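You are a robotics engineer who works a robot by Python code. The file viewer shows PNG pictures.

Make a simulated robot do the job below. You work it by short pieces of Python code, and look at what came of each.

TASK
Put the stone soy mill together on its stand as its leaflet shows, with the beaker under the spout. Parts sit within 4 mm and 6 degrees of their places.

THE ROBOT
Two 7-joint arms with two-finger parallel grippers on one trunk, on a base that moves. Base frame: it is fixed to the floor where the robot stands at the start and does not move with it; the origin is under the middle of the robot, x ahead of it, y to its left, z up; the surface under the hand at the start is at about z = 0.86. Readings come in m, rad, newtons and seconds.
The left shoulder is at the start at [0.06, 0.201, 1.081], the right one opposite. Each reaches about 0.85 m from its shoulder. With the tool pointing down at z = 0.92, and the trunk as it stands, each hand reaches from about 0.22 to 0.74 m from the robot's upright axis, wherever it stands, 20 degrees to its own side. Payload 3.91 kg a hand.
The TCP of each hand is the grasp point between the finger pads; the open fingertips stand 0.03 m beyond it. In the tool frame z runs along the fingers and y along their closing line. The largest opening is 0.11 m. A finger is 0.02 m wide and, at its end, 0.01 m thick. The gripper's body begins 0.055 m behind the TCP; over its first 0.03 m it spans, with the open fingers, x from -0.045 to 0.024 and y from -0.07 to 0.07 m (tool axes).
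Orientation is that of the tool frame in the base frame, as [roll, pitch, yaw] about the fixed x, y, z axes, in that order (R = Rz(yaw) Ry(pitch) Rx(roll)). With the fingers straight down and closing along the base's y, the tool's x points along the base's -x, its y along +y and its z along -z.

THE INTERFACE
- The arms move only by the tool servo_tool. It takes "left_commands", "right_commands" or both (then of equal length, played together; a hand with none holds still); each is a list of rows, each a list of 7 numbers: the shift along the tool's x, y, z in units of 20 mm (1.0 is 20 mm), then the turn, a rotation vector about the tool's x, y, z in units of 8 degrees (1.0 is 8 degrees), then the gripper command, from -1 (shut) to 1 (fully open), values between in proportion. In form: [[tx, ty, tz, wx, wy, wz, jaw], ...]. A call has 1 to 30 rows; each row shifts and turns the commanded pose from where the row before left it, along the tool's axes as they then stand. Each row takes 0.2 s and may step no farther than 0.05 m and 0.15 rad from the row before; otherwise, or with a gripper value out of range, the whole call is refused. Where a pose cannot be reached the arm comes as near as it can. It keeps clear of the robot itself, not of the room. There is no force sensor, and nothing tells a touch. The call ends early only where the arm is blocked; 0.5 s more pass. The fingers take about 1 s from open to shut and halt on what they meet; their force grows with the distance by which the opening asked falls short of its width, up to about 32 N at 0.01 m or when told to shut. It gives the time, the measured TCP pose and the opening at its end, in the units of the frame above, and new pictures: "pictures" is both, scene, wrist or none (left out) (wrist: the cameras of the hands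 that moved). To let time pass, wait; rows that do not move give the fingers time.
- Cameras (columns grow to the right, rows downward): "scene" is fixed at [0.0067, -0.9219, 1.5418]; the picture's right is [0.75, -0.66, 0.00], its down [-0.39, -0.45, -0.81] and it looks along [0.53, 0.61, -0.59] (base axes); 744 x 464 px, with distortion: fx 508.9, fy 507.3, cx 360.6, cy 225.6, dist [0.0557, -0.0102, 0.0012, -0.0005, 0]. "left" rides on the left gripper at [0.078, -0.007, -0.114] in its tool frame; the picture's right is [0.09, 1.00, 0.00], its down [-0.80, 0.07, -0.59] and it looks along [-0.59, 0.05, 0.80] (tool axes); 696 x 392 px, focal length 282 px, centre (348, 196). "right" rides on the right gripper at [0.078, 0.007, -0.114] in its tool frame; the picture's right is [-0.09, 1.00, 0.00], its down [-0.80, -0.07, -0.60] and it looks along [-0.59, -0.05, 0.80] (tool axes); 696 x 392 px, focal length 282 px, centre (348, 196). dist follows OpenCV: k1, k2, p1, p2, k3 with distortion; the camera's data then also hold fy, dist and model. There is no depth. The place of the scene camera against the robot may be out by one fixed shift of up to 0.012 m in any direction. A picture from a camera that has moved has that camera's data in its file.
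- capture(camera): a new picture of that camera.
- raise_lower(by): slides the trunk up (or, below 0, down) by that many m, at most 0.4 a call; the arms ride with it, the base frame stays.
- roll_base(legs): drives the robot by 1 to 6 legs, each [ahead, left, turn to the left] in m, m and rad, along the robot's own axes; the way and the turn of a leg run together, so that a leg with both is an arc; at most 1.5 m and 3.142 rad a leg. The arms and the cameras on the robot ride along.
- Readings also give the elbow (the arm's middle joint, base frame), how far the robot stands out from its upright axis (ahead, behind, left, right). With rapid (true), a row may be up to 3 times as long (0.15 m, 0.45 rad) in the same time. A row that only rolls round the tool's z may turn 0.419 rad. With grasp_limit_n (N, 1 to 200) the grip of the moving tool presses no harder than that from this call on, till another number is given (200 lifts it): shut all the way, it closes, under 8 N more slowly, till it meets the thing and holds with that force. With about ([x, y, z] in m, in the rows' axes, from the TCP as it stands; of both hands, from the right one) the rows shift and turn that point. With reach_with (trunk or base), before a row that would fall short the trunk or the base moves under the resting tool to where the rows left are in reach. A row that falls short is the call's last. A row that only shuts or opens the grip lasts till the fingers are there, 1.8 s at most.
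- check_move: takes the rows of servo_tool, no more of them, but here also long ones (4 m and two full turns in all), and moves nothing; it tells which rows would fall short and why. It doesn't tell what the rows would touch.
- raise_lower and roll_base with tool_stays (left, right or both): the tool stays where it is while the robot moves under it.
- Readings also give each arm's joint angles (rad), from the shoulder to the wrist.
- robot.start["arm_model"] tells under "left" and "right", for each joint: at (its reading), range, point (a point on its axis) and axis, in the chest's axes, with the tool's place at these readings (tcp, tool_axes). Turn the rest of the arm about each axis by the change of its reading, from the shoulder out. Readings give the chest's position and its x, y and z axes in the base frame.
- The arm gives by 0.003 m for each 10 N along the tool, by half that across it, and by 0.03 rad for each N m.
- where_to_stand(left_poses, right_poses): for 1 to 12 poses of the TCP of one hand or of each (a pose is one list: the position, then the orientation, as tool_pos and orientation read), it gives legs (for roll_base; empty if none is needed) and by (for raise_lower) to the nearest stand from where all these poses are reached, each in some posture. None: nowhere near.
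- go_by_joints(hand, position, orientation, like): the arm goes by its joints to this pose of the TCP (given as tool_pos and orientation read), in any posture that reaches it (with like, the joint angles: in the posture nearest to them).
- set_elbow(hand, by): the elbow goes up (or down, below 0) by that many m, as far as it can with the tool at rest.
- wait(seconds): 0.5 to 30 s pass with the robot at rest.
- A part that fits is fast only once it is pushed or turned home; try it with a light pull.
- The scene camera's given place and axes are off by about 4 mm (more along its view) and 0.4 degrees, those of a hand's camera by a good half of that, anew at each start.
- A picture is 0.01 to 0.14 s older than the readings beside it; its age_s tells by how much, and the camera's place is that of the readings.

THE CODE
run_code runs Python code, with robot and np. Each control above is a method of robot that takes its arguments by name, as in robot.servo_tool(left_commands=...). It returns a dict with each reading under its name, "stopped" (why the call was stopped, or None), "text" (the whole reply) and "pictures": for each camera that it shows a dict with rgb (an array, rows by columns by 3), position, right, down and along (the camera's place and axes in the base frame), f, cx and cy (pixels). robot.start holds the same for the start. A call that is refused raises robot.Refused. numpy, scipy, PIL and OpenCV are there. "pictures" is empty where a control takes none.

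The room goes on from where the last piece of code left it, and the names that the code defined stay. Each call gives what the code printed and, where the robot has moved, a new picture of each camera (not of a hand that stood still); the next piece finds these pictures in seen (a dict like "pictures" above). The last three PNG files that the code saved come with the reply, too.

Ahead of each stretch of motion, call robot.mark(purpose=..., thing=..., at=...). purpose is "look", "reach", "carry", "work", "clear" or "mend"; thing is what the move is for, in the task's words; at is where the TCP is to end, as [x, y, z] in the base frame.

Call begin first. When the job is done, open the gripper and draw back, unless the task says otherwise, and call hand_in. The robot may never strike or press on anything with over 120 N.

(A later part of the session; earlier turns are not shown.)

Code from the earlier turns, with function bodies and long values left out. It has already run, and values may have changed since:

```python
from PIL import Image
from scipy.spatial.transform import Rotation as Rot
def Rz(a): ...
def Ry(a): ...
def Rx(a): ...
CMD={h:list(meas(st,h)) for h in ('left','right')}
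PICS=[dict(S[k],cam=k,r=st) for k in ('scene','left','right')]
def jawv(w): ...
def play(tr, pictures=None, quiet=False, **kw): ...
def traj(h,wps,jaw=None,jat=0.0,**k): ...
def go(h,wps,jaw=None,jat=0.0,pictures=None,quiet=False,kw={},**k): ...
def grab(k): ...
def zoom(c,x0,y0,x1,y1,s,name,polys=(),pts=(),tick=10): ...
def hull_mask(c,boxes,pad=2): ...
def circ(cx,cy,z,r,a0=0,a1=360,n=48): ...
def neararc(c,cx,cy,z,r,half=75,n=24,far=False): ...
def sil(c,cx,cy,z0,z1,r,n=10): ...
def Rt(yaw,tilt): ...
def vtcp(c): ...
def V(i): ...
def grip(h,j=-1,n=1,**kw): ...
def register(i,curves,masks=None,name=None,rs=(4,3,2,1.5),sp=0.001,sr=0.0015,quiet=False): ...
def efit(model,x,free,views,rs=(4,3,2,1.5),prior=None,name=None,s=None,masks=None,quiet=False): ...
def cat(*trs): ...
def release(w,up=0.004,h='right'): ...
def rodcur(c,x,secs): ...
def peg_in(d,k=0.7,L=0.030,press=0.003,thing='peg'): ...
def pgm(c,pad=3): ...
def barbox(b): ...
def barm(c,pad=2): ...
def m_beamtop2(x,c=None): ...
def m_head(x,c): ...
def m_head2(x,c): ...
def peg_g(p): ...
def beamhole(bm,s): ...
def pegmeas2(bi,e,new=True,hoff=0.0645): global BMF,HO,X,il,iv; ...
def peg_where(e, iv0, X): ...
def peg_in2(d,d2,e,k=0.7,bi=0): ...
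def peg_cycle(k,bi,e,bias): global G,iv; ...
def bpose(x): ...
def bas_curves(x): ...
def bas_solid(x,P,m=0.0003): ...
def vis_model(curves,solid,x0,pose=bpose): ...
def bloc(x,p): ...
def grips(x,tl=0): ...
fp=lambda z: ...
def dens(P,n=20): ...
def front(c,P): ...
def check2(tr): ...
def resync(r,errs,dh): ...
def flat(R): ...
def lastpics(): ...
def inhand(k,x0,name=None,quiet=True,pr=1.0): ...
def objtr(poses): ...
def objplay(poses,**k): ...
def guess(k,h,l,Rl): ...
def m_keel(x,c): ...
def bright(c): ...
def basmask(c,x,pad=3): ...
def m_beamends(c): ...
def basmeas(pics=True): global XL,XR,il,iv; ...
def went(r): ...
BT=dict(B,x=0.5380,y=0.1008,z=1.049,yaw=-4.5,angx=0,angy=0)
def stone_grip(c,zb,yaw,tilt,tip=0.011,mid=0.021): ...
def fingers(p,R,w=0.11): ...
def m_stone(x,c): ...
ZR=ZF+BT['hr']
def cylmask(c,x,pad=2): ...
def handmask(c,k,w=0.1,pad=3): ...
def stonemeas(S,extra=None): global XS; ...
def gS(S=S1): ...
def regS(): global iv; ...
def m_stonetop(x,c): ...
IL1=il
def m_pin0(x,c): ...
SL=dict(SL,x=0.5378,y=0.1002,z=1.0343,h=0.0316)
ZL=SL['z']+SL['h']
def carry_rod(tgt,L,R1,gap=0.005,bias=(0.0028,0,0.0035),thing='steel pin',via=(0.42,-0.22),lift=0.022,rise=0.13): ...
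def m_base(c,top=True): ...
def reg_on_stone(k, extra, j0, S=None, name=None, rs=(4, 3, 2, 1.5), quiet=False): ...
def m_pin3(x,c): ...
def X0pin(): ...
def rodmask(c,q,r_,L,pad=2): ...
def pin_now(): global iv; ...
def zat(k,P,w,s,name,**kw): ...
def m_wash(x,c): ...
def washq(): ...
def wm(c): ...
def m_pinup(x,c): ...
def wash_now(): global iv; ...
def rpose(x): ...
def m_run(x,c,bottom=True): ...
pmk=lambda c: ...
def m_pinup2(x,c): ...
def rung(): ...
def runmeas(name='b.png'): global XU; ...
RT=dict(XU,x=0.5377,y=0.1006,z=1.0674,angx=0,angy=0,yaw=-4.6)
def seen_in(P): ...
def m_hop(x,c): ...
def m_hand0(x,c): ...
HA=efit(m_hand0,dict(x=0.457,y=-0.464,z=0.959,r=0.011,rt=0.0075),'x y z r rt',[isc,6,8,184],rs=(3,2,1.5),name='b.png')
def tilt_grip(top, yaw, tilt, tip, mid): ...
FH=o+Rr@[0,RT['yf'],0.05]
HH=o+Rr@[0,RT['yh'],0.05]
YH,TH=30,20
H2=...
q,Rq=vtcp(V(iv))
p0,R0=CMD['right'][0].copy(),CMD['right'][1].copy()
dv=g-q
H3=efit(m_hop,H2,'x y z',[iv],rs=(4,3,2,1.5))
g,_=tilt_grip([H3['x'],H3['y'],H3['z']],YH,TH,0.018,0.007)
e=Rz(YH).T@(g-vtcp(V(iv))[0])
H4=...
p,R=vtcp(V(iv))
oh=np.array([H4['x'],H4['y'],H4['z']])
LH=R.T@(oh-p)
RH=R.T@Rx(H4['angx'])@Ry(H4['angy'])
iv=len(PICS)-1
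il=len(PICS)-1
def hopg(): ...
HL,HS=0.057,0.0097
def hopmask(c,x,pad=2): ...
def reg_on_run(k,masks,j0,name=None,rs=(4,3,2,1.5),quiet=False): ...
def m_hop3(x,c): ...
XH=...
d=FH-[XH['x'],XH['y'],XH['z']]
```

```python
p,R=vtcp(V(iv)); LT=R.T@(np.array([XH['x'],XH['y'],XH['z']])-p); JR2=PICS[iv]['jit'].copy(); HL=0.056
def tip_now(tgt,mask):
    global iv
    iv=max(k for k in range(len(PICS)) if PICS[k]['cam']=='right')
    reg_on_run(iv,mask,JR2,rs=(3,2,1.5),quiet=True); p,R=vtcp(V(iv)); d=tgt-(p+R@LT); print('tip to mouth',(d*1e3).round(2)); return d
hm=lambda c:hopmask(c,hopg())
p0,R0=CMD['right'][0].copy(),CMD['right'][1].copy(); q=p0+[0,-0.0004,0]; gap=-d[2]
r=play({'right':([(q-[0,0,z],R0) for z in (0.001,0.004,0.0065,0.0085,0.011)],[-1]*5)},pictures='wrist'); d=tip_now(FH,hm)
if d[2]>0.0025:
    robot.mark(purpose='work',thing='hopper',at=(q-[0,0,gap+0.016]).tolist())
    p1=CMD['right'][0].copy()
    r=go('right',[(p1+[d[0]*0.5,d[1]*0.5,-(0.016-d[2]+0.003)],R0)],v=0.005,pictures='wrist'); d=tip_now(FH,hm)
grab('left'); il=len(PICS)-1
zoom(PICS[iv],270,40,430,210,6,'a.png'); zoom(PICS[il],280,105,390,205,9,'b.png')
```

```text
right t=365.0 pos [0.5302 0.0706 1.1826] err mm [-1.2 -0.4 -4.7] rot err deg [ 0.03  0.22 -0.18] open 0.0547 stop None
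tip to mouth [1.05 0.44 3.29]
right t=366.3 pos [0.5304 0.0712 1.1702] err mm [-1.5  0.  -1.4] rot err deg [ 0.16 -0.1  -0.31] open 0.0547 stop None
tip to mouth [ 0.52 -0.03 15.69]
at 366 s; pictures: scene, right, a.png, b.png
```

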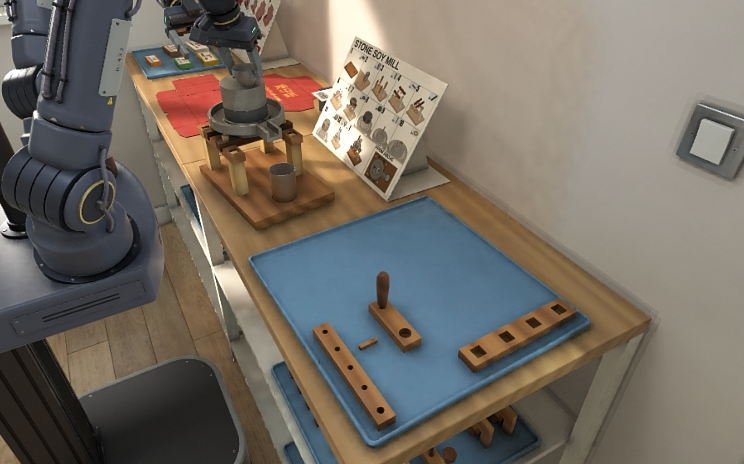

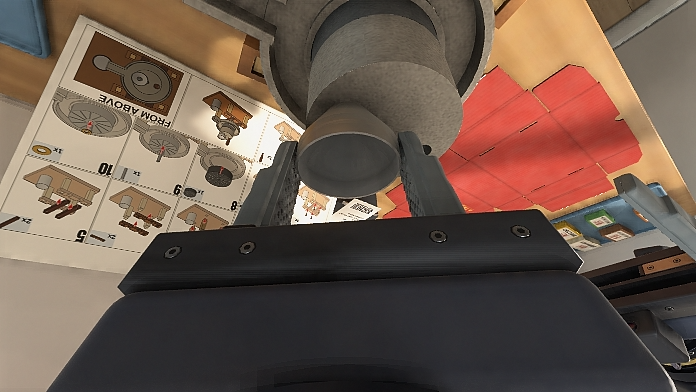

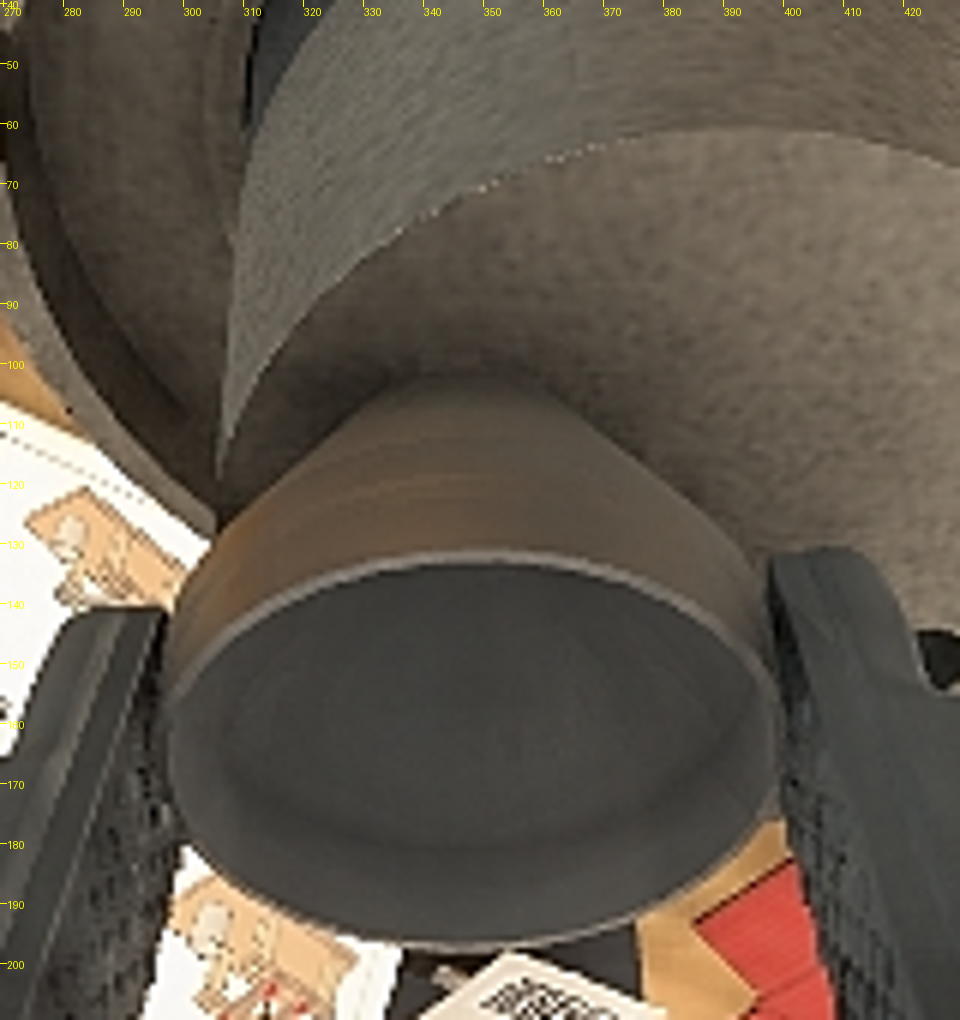

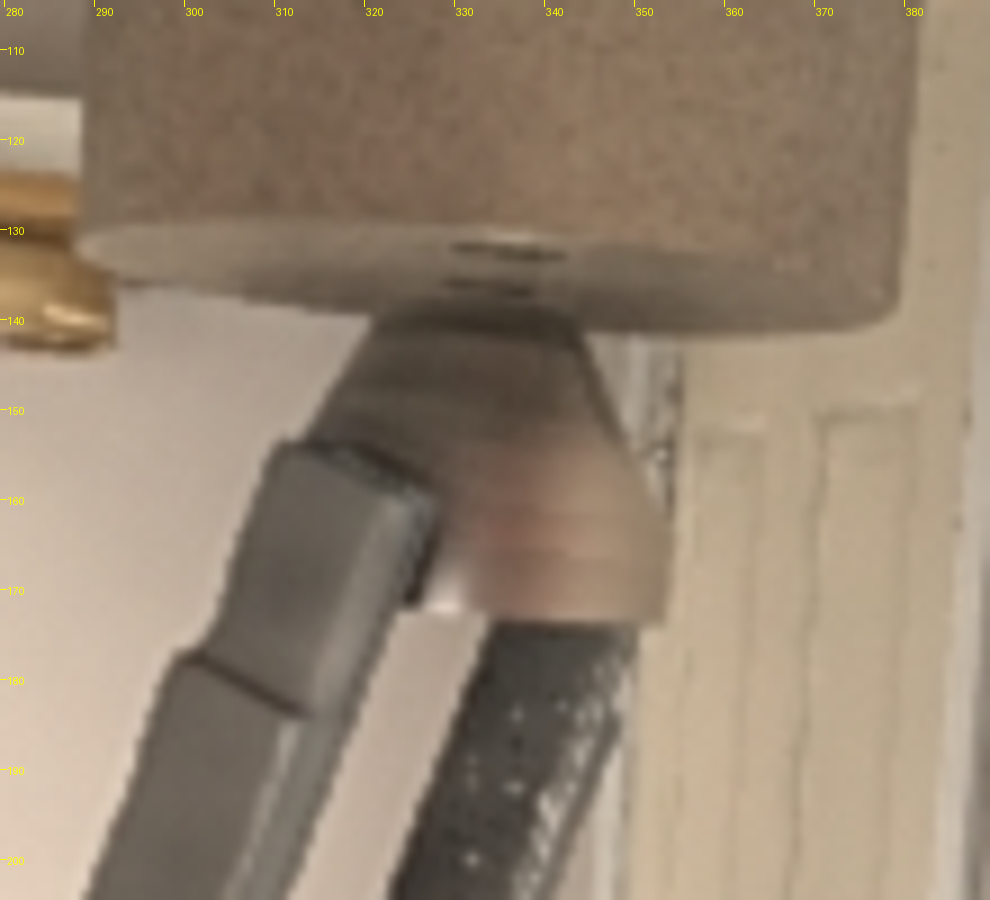

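```python
HTOP=np.array([HA['x'],HA['y'],0.9592])
g,Rg=tilt_grip(HTOP,YH,TH,0.025,0.016); hov=g+[0,0,0.043]+[0.0045,0.0,0.002]
p0,R0=CMD['right'][0].copy(),CMD['right'][1].copy(); up=np.array([0,0,0.003])
t=traj('right',[(p0+[0,0,0.045],R0),(np.array([0.47,-0.2,1.19]),Rg),(hov+[0,0.0,0.07],Rg),(hov,Rg)],start=(p0+up,R0),blend=[0.015,0.1,0.045])
t=(t[0],[jawv(0.076) if i<0.35*len(t[0]) else jawv(0.044) for i in range(len(t[0]))])
if check2({'right':t}):
    robot.mark(purpose='clear',thing='hopper',at=(p0+[0,0,0.045]).tolist())
    r=release(0.076,0.003); print(r['right_opening']); assert r['right_opening']>0.07
    robot.mark(purpose='reach',thing='wooden handle',at=hov.tolist())
    r=play({'right':t},pictures='wrist'); iv=len(PICS)-1; grab('left'); il=len(PICS)-1
    A2=efit(m_hand0,dict(HA,z=0.9592),'x y z',[iv],rs=(5,3,2,1.5),name='a.png',prior={'z':0.001}); zoom(PICS[il],260,50,420,190,7,'c.png')
```

```text
19 every row is in reach
0.0762
right t=372.1 pos [ 0.45   -0.4681  1.0053] err mm [-5.1 -1.7 -4. ] rot err deg [-0.22  0.21 -0.38] open 0.0437 stop None
x=0.4582(0.09) y=-0.4620(0.06) z=0.9594(0.14) | n [56] mad [0.19]
at 372 s; pictures: scene, right, a.png, c.png
```

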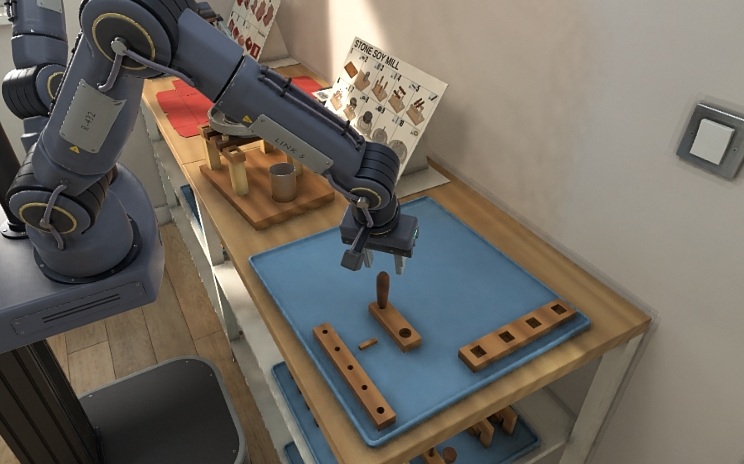

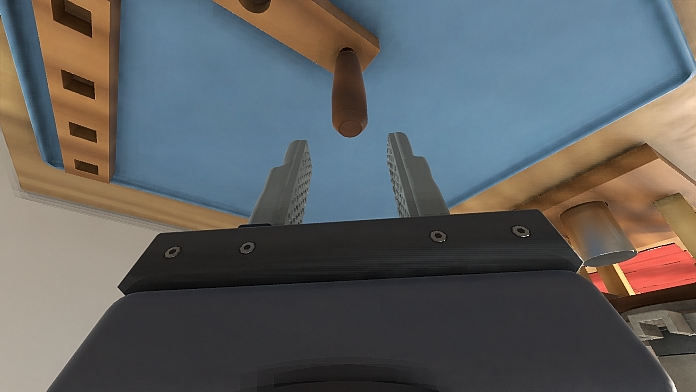

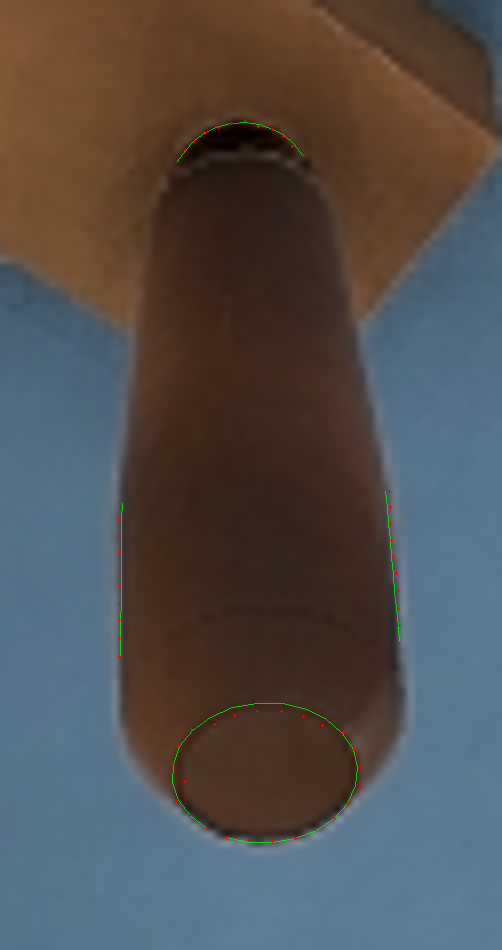

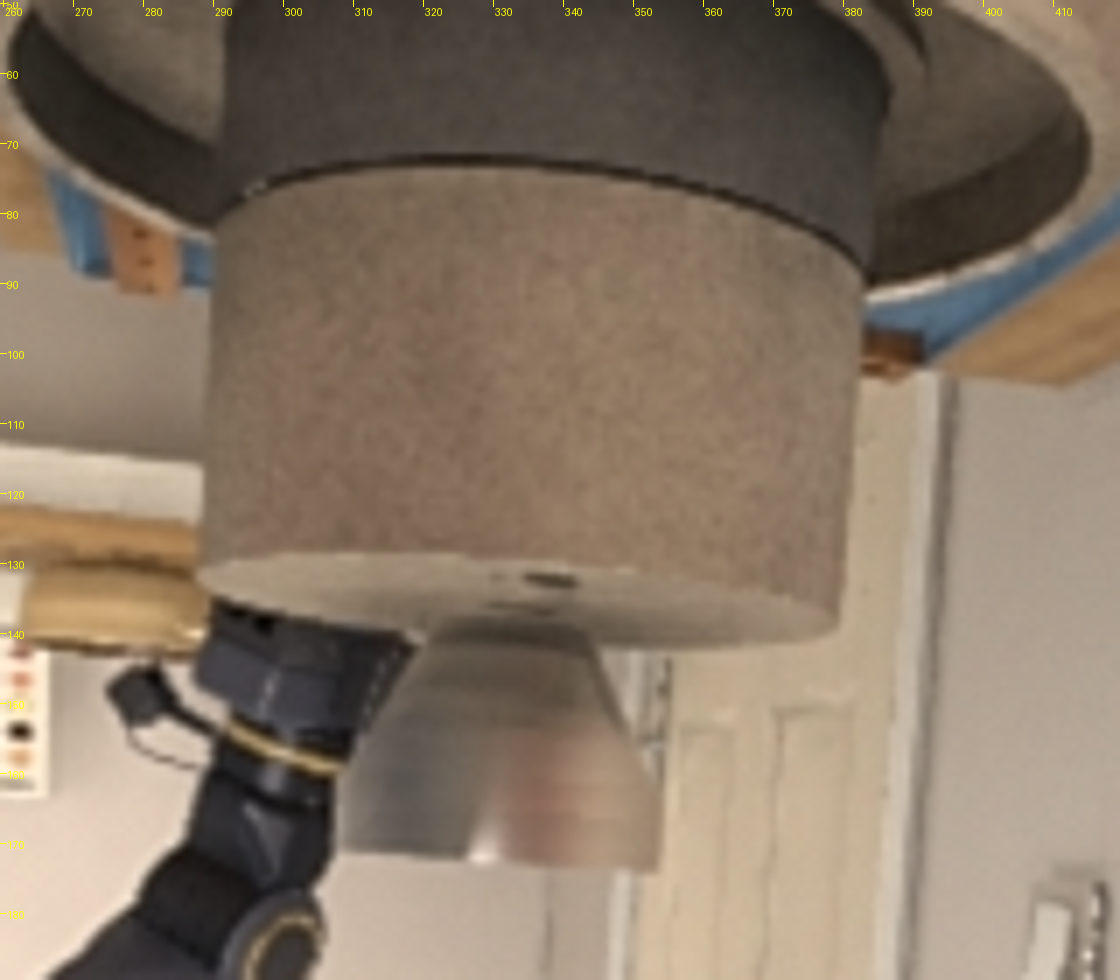

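```python
g,_=tilt_grip([A2['x'],A2['y'],A2['z']],YH,TH,0.025,0.016); q,Rq=vtcp(V(iv)); p0,R0=CMD['right'][0].copy(),CMD['right'][1].copy(); dv=g-q; print(dv*1e3)
robot.mark(purpose='reach',thing='wooden handle',at=g.tolist())
r=go('right',[(p0+[dv[0],dv[1],-0.012],R0),(p0+dv*[0.85,0.85,1],R0)],v=0.014,blend=0.006,pictures='wrist'); iv=len(PICS)-1
A3=efit(m_hand0,A2,'x y z',[iv],rs=(4,3,2,1.5),prior={'z':0.001}); g,_=tilt_grip([A3['x'],A3['y'],A3['z']],YH,TH,0.025,0.016); e=Rz(YH).T@(g-vtcp(V(iv))[0]); print(e*1e3)
if np.abs(e).max()<0.003:
    r=grip('right',pictures='wrist'); iv=len(PICS)-1
    A4=efit(m_hand0,A3,'x y z',[iv],rs=(4,3,2,1.5),name='a.png',prior={'z':0.001})
    p,R=vtcp(V(iv)); oh=np.array([A4['x'],A4['y'],A4['z']]); LA=R.T@(oh-p); RA=R.T.copy()
    if 0.018<r['right_opening']<0.024:
        p0,R0=CMD['right'][0].copy(),CMD['right'][1].copy()
        hov=HH+[0,0,0.095+0.004]+(p-oh)+[0.0012,0.0003,0.0048]; top=hov[2]+0.058; up=p0+[0,0,0.022]
        t1=traj('right',[(up,R0)],v=0.011,ease=False)
        t2=traj('right',[(p0+[0,0.005,0.13],R0),(np.array([0.47,-0.17,top]),R0),(np.r_[hov[:2],top],R0),(hov+[0,0,0.006],R0)],start=(up,R0),blend=[0.06,0.1,0.018])
        t3=([(hov+[0,0,0.002],R0),(hov,R0)],[-1]*2); tr={'right':cat(t1,t2,t3)}
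        if check2(tr):
            robot.mark(purpose='carry',thing='wooden handle',at=hov.tolist())
            r=play(tr,pictures='wrist'); iv=len(PICS)-1; grab('left'); il=len(PICS)-1
            zoom(PICS[iv],280,30,420,190,6,'b.png'); zoom(PICS[il],280,115,390,215,9,'c.png')
```

```text
[  1.2277   2.4892 -41.1488]
right t=373.5 pos [ 0.4522 -0.4648  0.9635] err mm [-4.  -0.5 -4.6] rot err deg [-0.22  0.21 -0.38] open 0.0437 stop None
x=0.4578(0.08) y=-0.4621(0.06) z=0.9591(0.09) | n [56] mad [0.29]
[-0.9374  0.0089  0.2513]
right t=374.7 pos [ 0.4526 -0.4652  0.964 ] err mm [-3.6 -0.9 -4.1] rot err deg [-0.15  0.32 -0.33] open 0.0213 stop None
x=0.4585(0.11) y=-0.4622(0.09) z=0.9598(0.13) | n [36] mad [0.24]
27 every row is in reach
right t=380.7 pos [0.5369 0.1315 1.2202] err mm [ 0.9  0.5 -5.7] rot err deg [-0.06  0.17 -0.39] open 0.0209 stop None
at 381 s; pictures: scene, right, a.png, b.png, c.png
```

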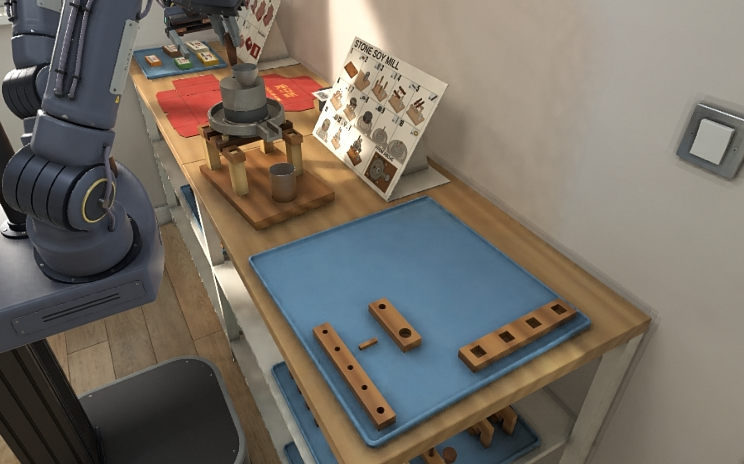

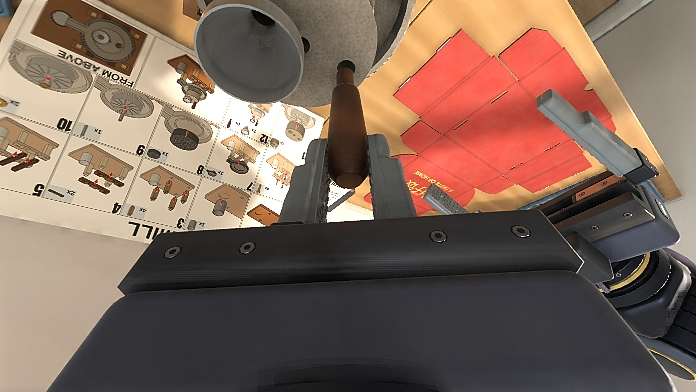

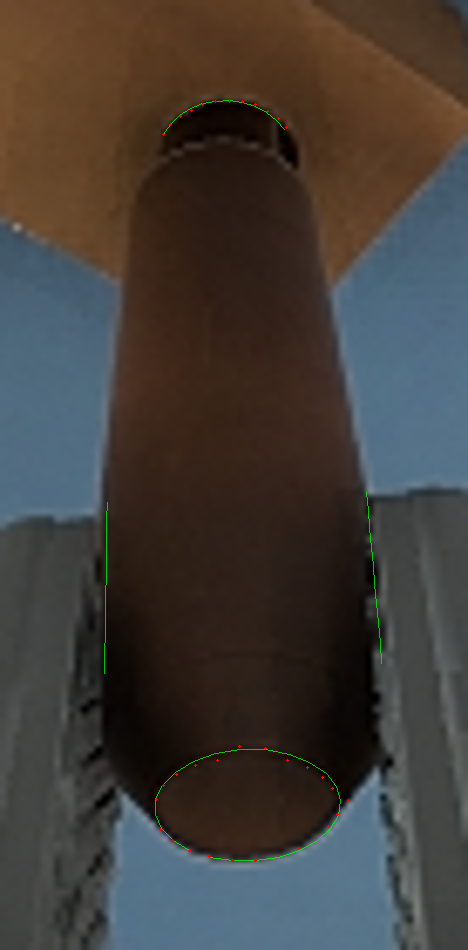

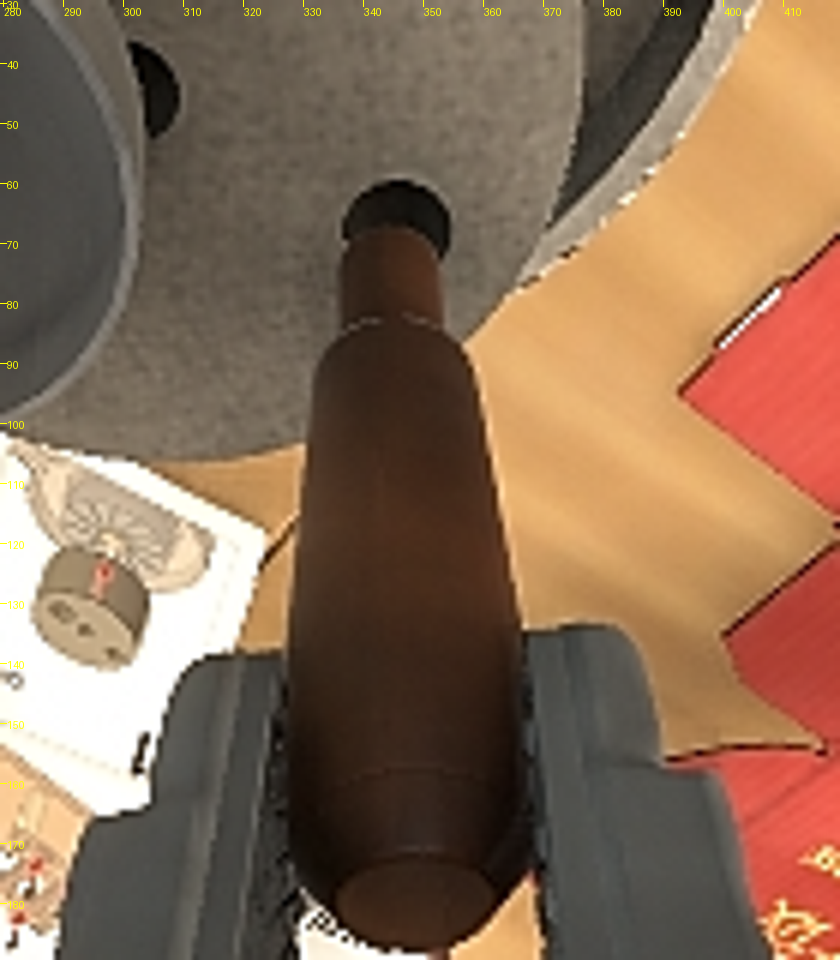

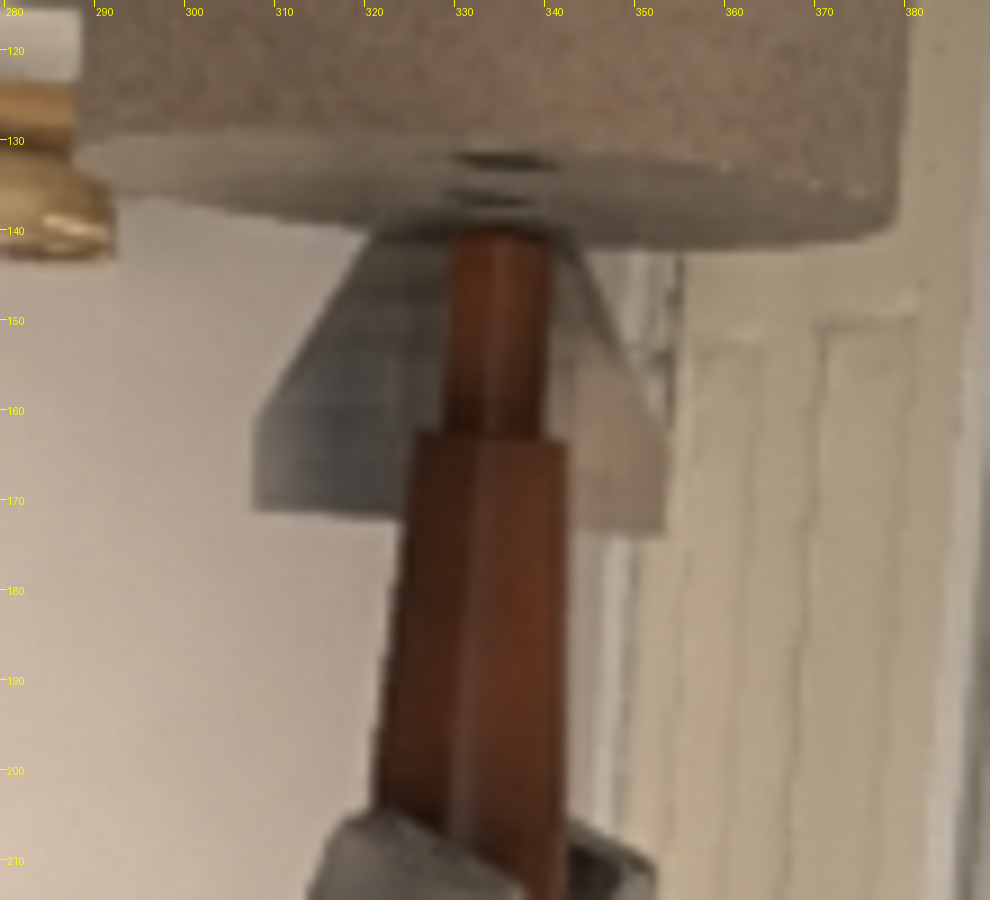

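```python
AL=0.091
def hang():
    p,R=vtcp(V(iv)); Rh=R@RA; o=p+R@LA+Rh@[0,0,-AL]; e=Rot.from_matrix(Rh).as_euler('XYZ',degrees=True); return dict(x=o[0],y=o[1],z=o[2],angx=e[0],angy=e[1],L=AL,rs=0.0058,T=0.022)
def hanmask(c,x,pad=2): return hull_mask(c,[np.r_[circ(x['x'],x['y'],x['z'],0.006,n=16),circ(x['x'],x['y'],x['z']+0.022,0.006,n=16)],np.r_[circ(x['x'],x['y'],x['z']+0.022,0.009,n=16),circ(x['x'],x['y'],x['z']+0.06,0.0115,n=16),circ(x['x'],x['y'],x['z']+x['L'],0.0115,n=24)]],pad)
HS_=dict(x=FH[0],y=FH[1],z=FH[2]-0.016,L=0.056)
def hseat(c):
    x=HS_; return hull_mask(c,[np.r_[circ(x['x'],x['y'],x['z']+0.016,0.0125,n=16),circ(x['x'],x['y'],x['z']+0.043,0.028,n=24),circ(x['x'],x['y'],x['z']+x['L'],0.028,n=24)]],2)
am=lambda c:hanmask(c,hang(),1)|hseat(c)
def m_han3(x,c):
    if c['cam']=='right': return rodcur(c,x,dict(sil=[(0.002,x['T']-0.005,x['rs'],12),(x['L']-0.034,x['L']-0.027,0.0111,5)],near=[(0.0004,x['rs']-0.0002,75)],far=[(x['L'],0.0069,60)]))
    return rodcur(c,x,dict(sil=[(0.003,x['T']-0.002,x['rs'],14)],near=[(0.0002,x['rs'],40)]))
reg_on_run(iv,am,JR2,name='a.png')
reg_on_run(il,lambda c:am(c)|handmask(c,iv,0.022),PICS[228]['jit'],rs=(2,1.5))
print({k:round(float(v),4) for k,v in hang().items()})
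XA=efit(m_han3,hang(),'x y z angx angy L rs',[iv,il],rs=(4,3,2,1.5),name='b.png',prior={'angx':1,'angy':1})
HOa=efit(lambda x,c:[circ(x['x'],x['y'],HH[2],0.0064,n=50)],dict(x=HH[0],y=HH[1]),'x y',[iv],rs=(2,1.5),masks=lambda c:hanmask(c,XA,1),name='c.png')
d=np.array([HOa['x'],HOa['y'],HH[2]])-[XA['x'],XA['y'],XA['z']]; print(HH,d*1e3)
```

```text
reg 236 right [-1.7 -1.   0.1] [-0.06  0.03  0.16] sd [0.29 0.3  0.38] n 57 mad 0.14
reg 237 left [-0.7 -0.3 -1.5] [ 0.01 -0.14  0.01] sd [0.51 0.19 0.24] n 227 mad 0.19
{'x': 0.5414, 'y': 0.1341, 'z': 1.1249, 'angx': 0.0897, 'angy': -0.0743, 'L': 0.091, 'rs': 0.0058, 'T': 0.022}
x=0.5409(0.13) y=0.1333(0.10) z=1.1239(0.11) angx=0.0313(0.31) angy=-0.3486(0.59) L=0.0929(0.65) rs=0.0057(0.05) | n [51, 42] mad [0.16, 0.16]
x=0.5405(0.07) y=0.1342(0.07) | n [25] mad [0.05]
[0.5404 0.1343 1.1174] [-0.4181  0.9669 -6.4788]
at 381 s; pictures: a.png, b.png, c.png
```

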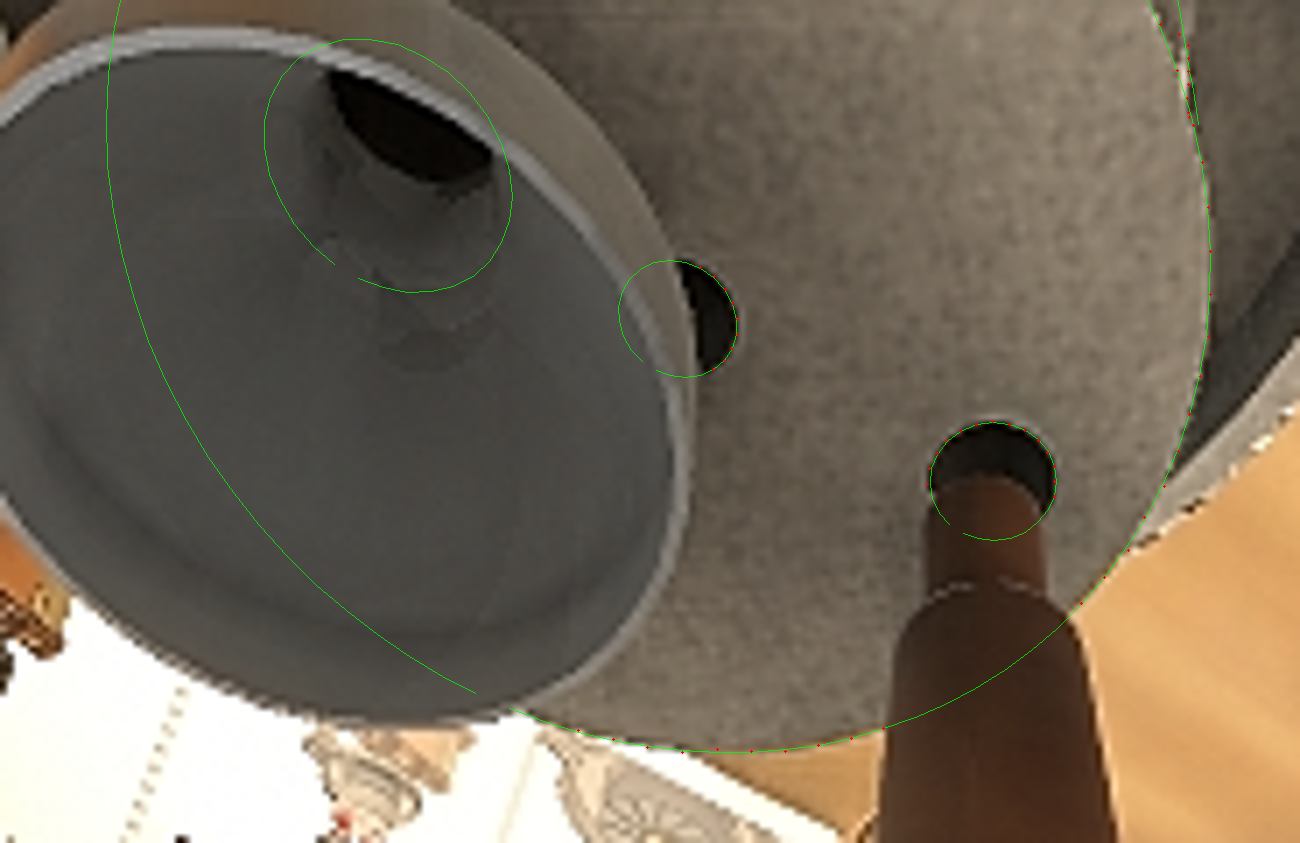

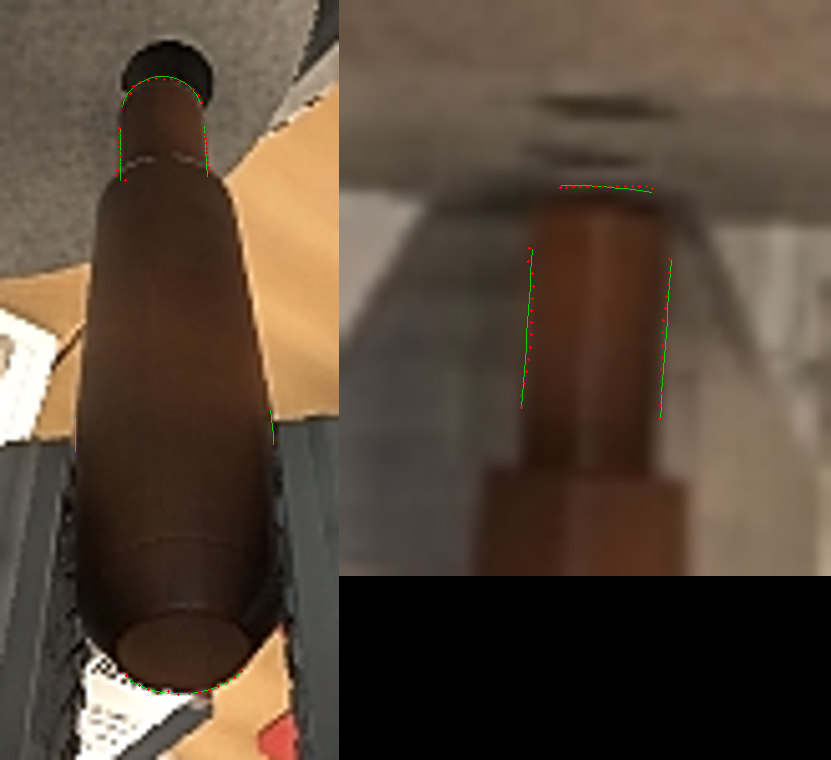

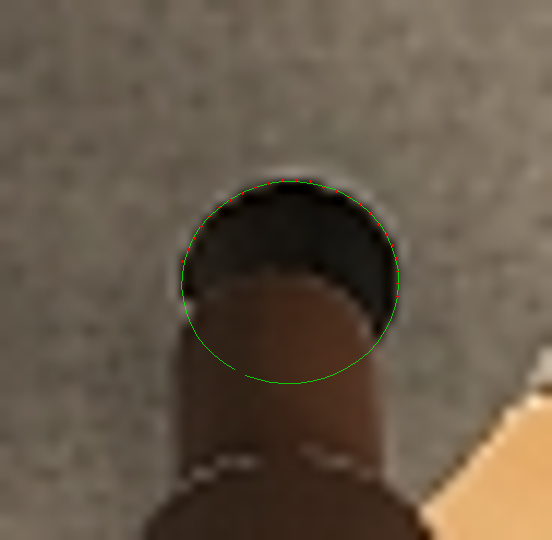

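```python
p,R=vtcp(V(iv)); LT=R.T@(np.array([XA['x'],XA['y'],XA['z']])-p); JR2=PICS[iv]['jit'].copy(); AL=0.0925; HT=np.array([HOa['x'],HOa['y'],HH[2]])
p0,R0=CMD['right'][0].copy(),CMD['right'][1].copy(); q=p0+[0.0,0.0009,0]
r=play({'right':([(q-[0,0,z],R0) for z in (0.001,0.0035,0.005)],[-1]*3)},pictures='wrist'); d=tip_now(HT,am); grab('left'); il=len(PICS)-1
zoom(PICS[iv],315,45,375,105,14,'a.png'); zoom(PICS[il],305,115,365,175,14,'b.png')
```

```text
right t=382.0 pos [0.5361 0.1314 1.2175] err mm [ 0.1 -0.5 -3.4] rot err deg [-0.06  0.17 -0.39] open 0.0209 stop None
tip to mouth [ 0.18  0.52 -2.31]
at 382 s; pictures: scene, right, a.png, b.png
```

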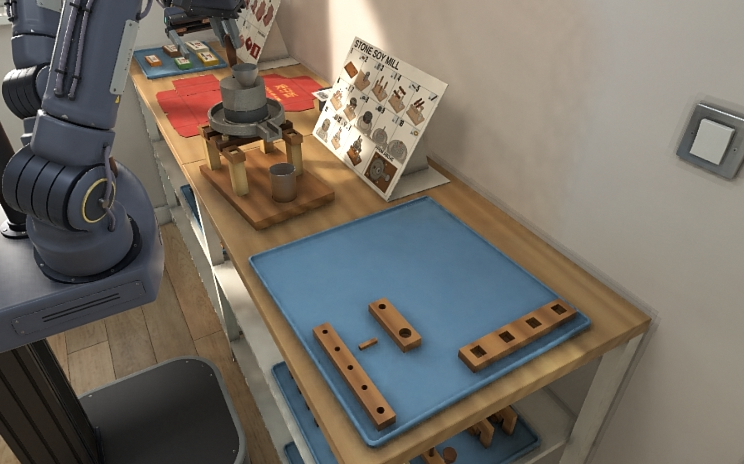

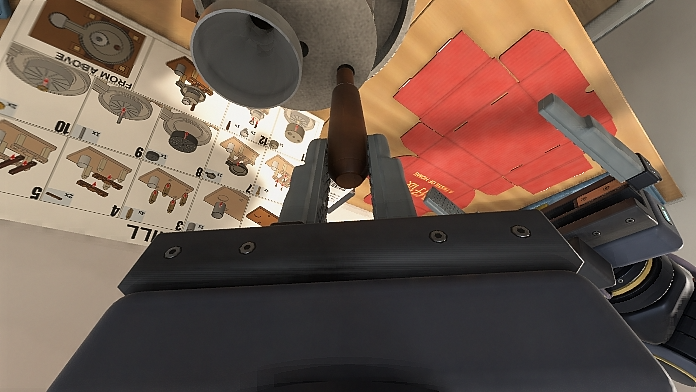

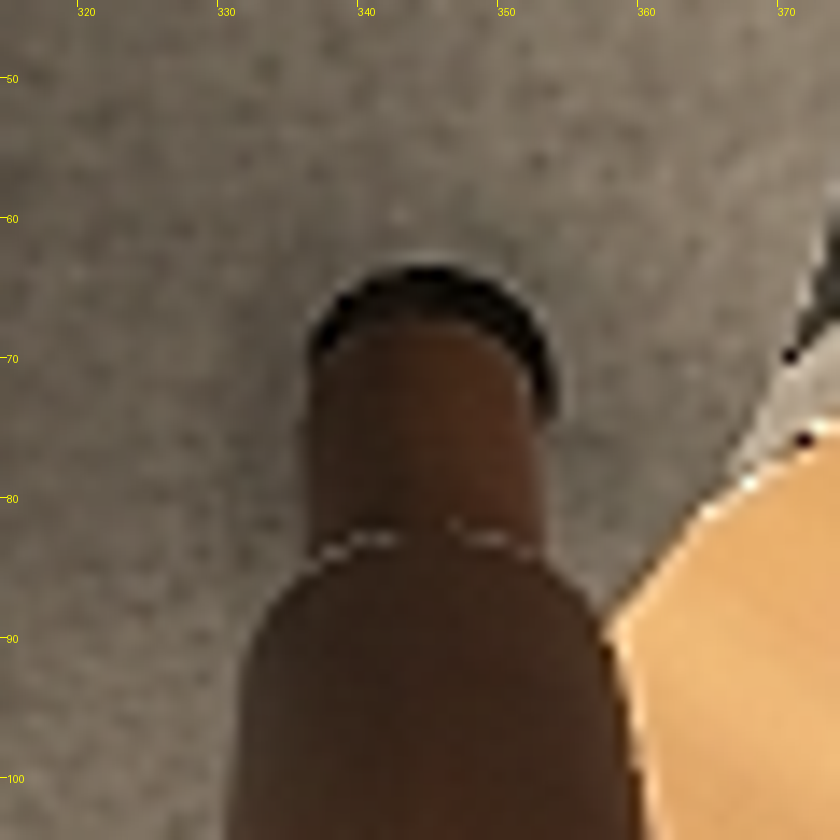

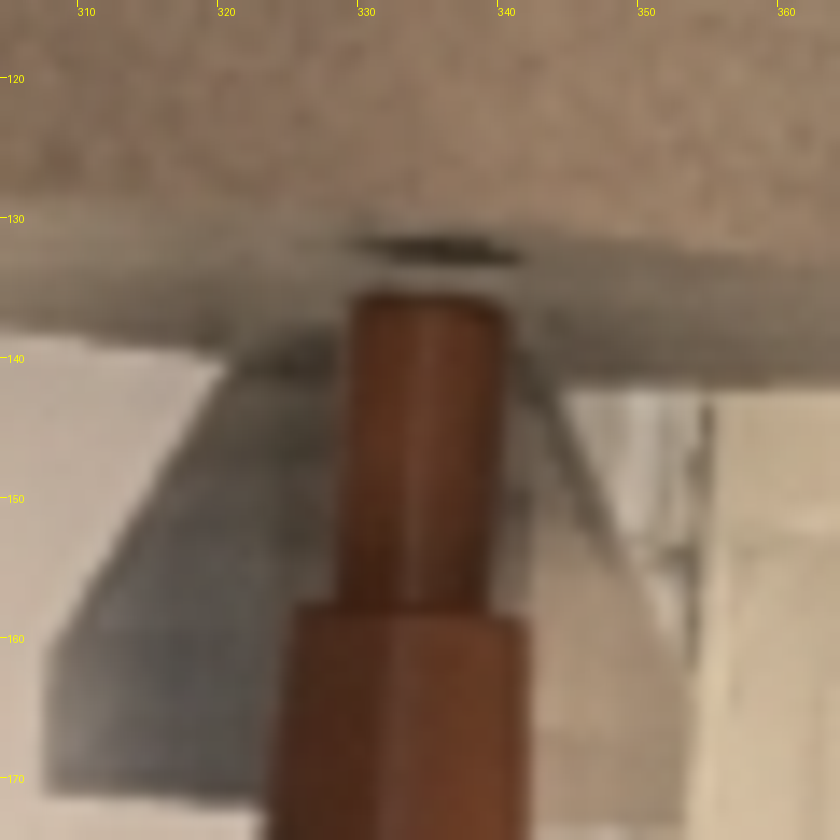

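```python
p0,R0=CMD['right'][0].copy(),CMD['right'][1].copy(); q=p0+[0.0003,0.0005,0]
r=play({'right':([(q-[0,0,z],R0) for z in (0.0005,0.002,0.004,0.006,0.0075)],[-1]*5)},pictures='wrist'); d=tip_now(HT,am)
if d[2]>0.003:
    p1=CMD['right'][0].copy(); rest=0.023-d[2]
    robot.mark(purpose='work',thing='wooden handle',at=(p1-[0,0,rest]).tolist())
    r=go('right',[(p1+[d[0]*0.5,d[1]*0.5,-(rest+0.003)],R0)],v=0.005,pictures='wrist'); d=tip_now(HT,am)
grab('left'); il=len(PICS)-1
zoom(PICS[iv],280,30,420,190,6,'a.png'); zoom(PICS[il],280,105,390,205,9,'b.png')
```

```text
right t=383.2 pos [0.5361 0.1325 1.2095] err mm [-0.2  0.1 -3.9] rot err deg [-0.12  0.14 -0.41] open 0.0209 stop None
tip to mouth [ 0.15 -0.06  5.89]
right t=384.7 pos [0.5355 0.1319 1.1913] err mm [-0.8 -0.5 -2. ] rot err deg [ 0.22  0.   -0.16] open 0.0209 stop None
tip to mouth [ 0.76  0.31 22.97]
at 385 s; pictures: scene, right, a.png, b.png
```

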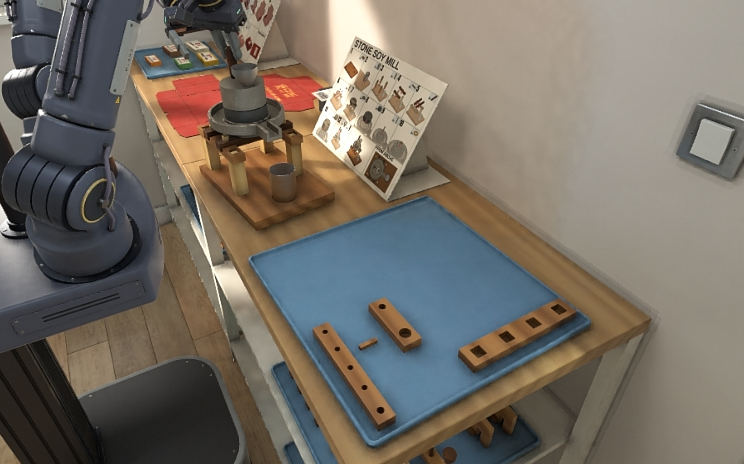

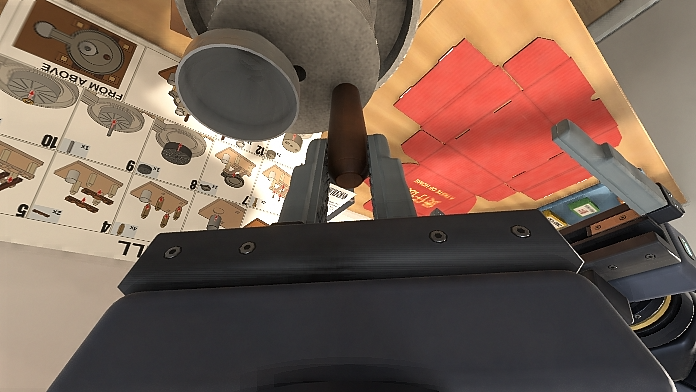

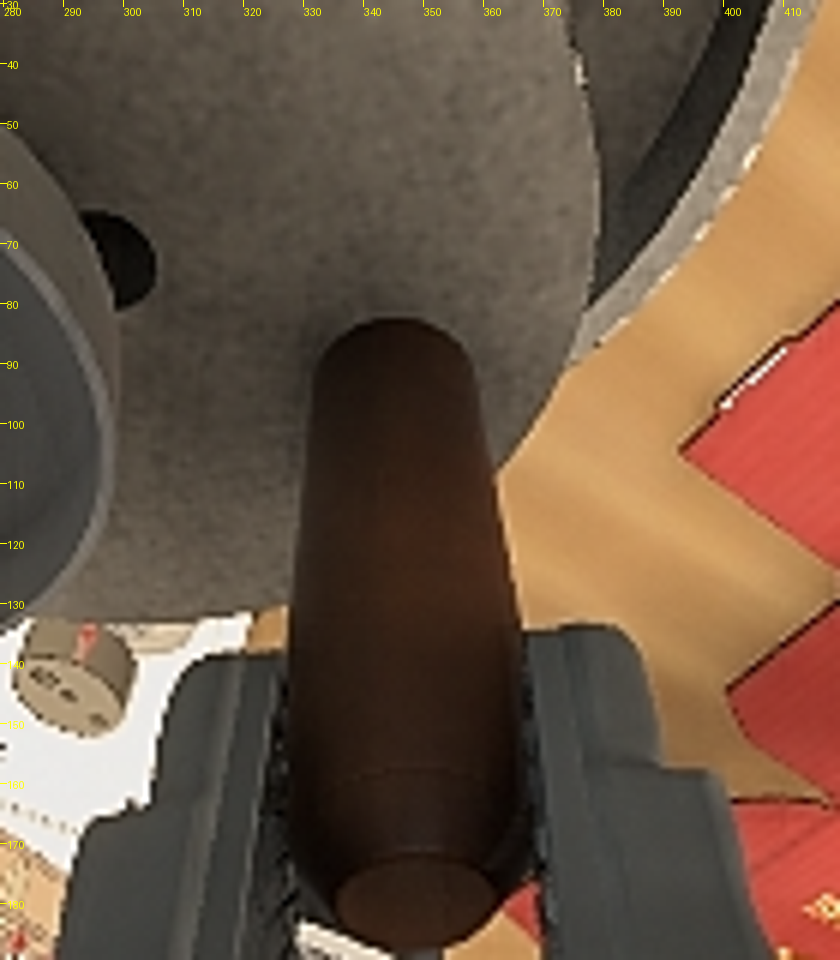

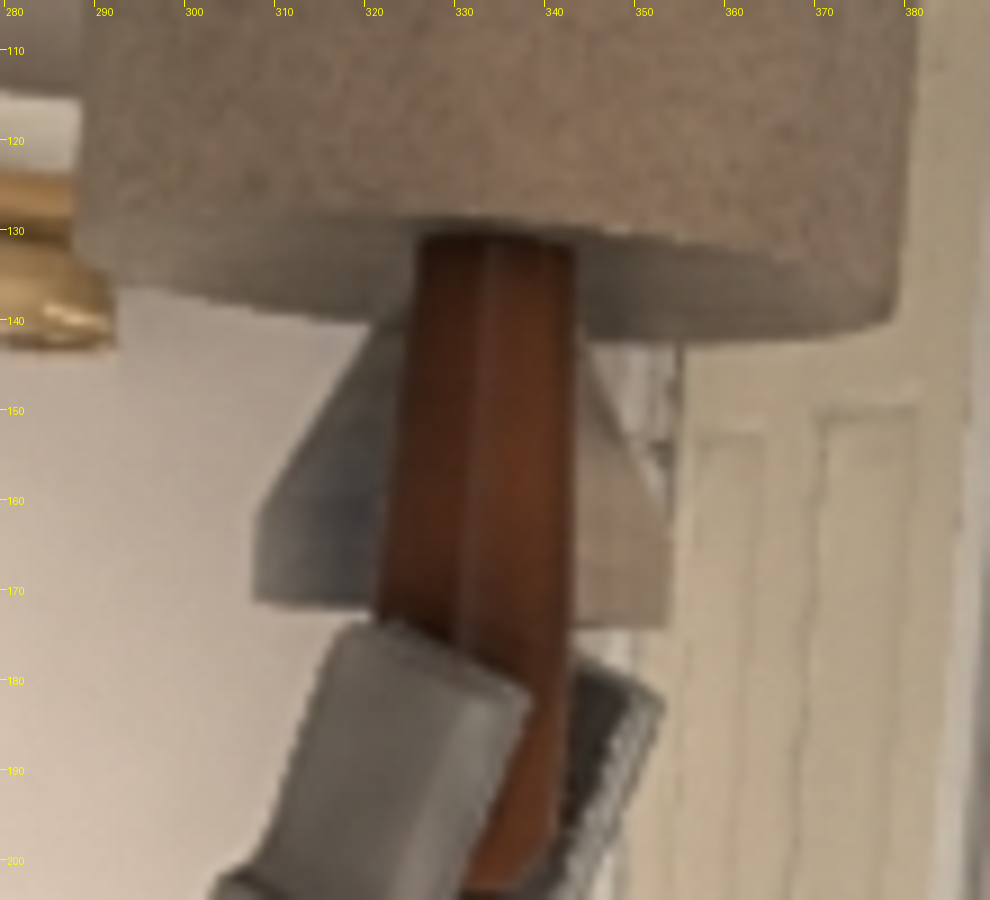

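```python
p0,R0=CMD['right'][0].copy(),CMD['right'][1].copy(); up=np.array([0,0,0.002]); END=np.array([0.385,-0.03,1.235])
tR=traj('right',[(p0+[-0.003,-0.002,0.055],R0),(END,Rt(36,33))],start=(p0+up,R0),blend=0.02)
tR=(tR[0],[jawv(0.036) if i<0.45*len(tR[0]) else 1 for i in range(len(tR[0]))])
pl,Rl_=CMD['left'][0].copy(),CMD['left'][1].copy()
tL=traj('left',[(np.array([0.545,0.385,1.17]),Rt(-92,52))],n=len(tR[0]))
if check2({'right':tR,'left':tL}):
    robot.mark(purpose='clear',thing='wooden handle',at=END.tolist())
    r=release(0.036,0.002); print(r['right_opening']); assert r['right_opening']>0.032
    r=play({'right':tR,'left':tL},pictures='wrist'); il,iv=lastpics(); grab('scene'); isc=len(PICS)-1
    zoom(PICS[isc],185,40,345,240,5,'a.png',tick=20)
    for k,nm in ((iv,'b.png'),(il,'c.png')):
        Image.fromarray(PICS[k]['rgb']).crop((200,0,500,225)).resize((1200,900),Image.BICUBIC).rotate(180).save(nm)
```

```text
9 every row is in reach
0.036
right t=388.3 pos [ 0.381  -0.0296  1.2316] err mm [-4.   0.4 -3.4] rot err deg [ 0.01  0.36 -0.3 ] open 0.1099 stop None
left t=388.3 pos [0.5446 0.3816 1.1656] err mm [-0.4 -3.4 -4.4] rot err deg [-0.15 -0.23  0.25] open 0.11 stop None
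at 388 s; pictures: scene, right, left, a.png, b.png, c.png
```

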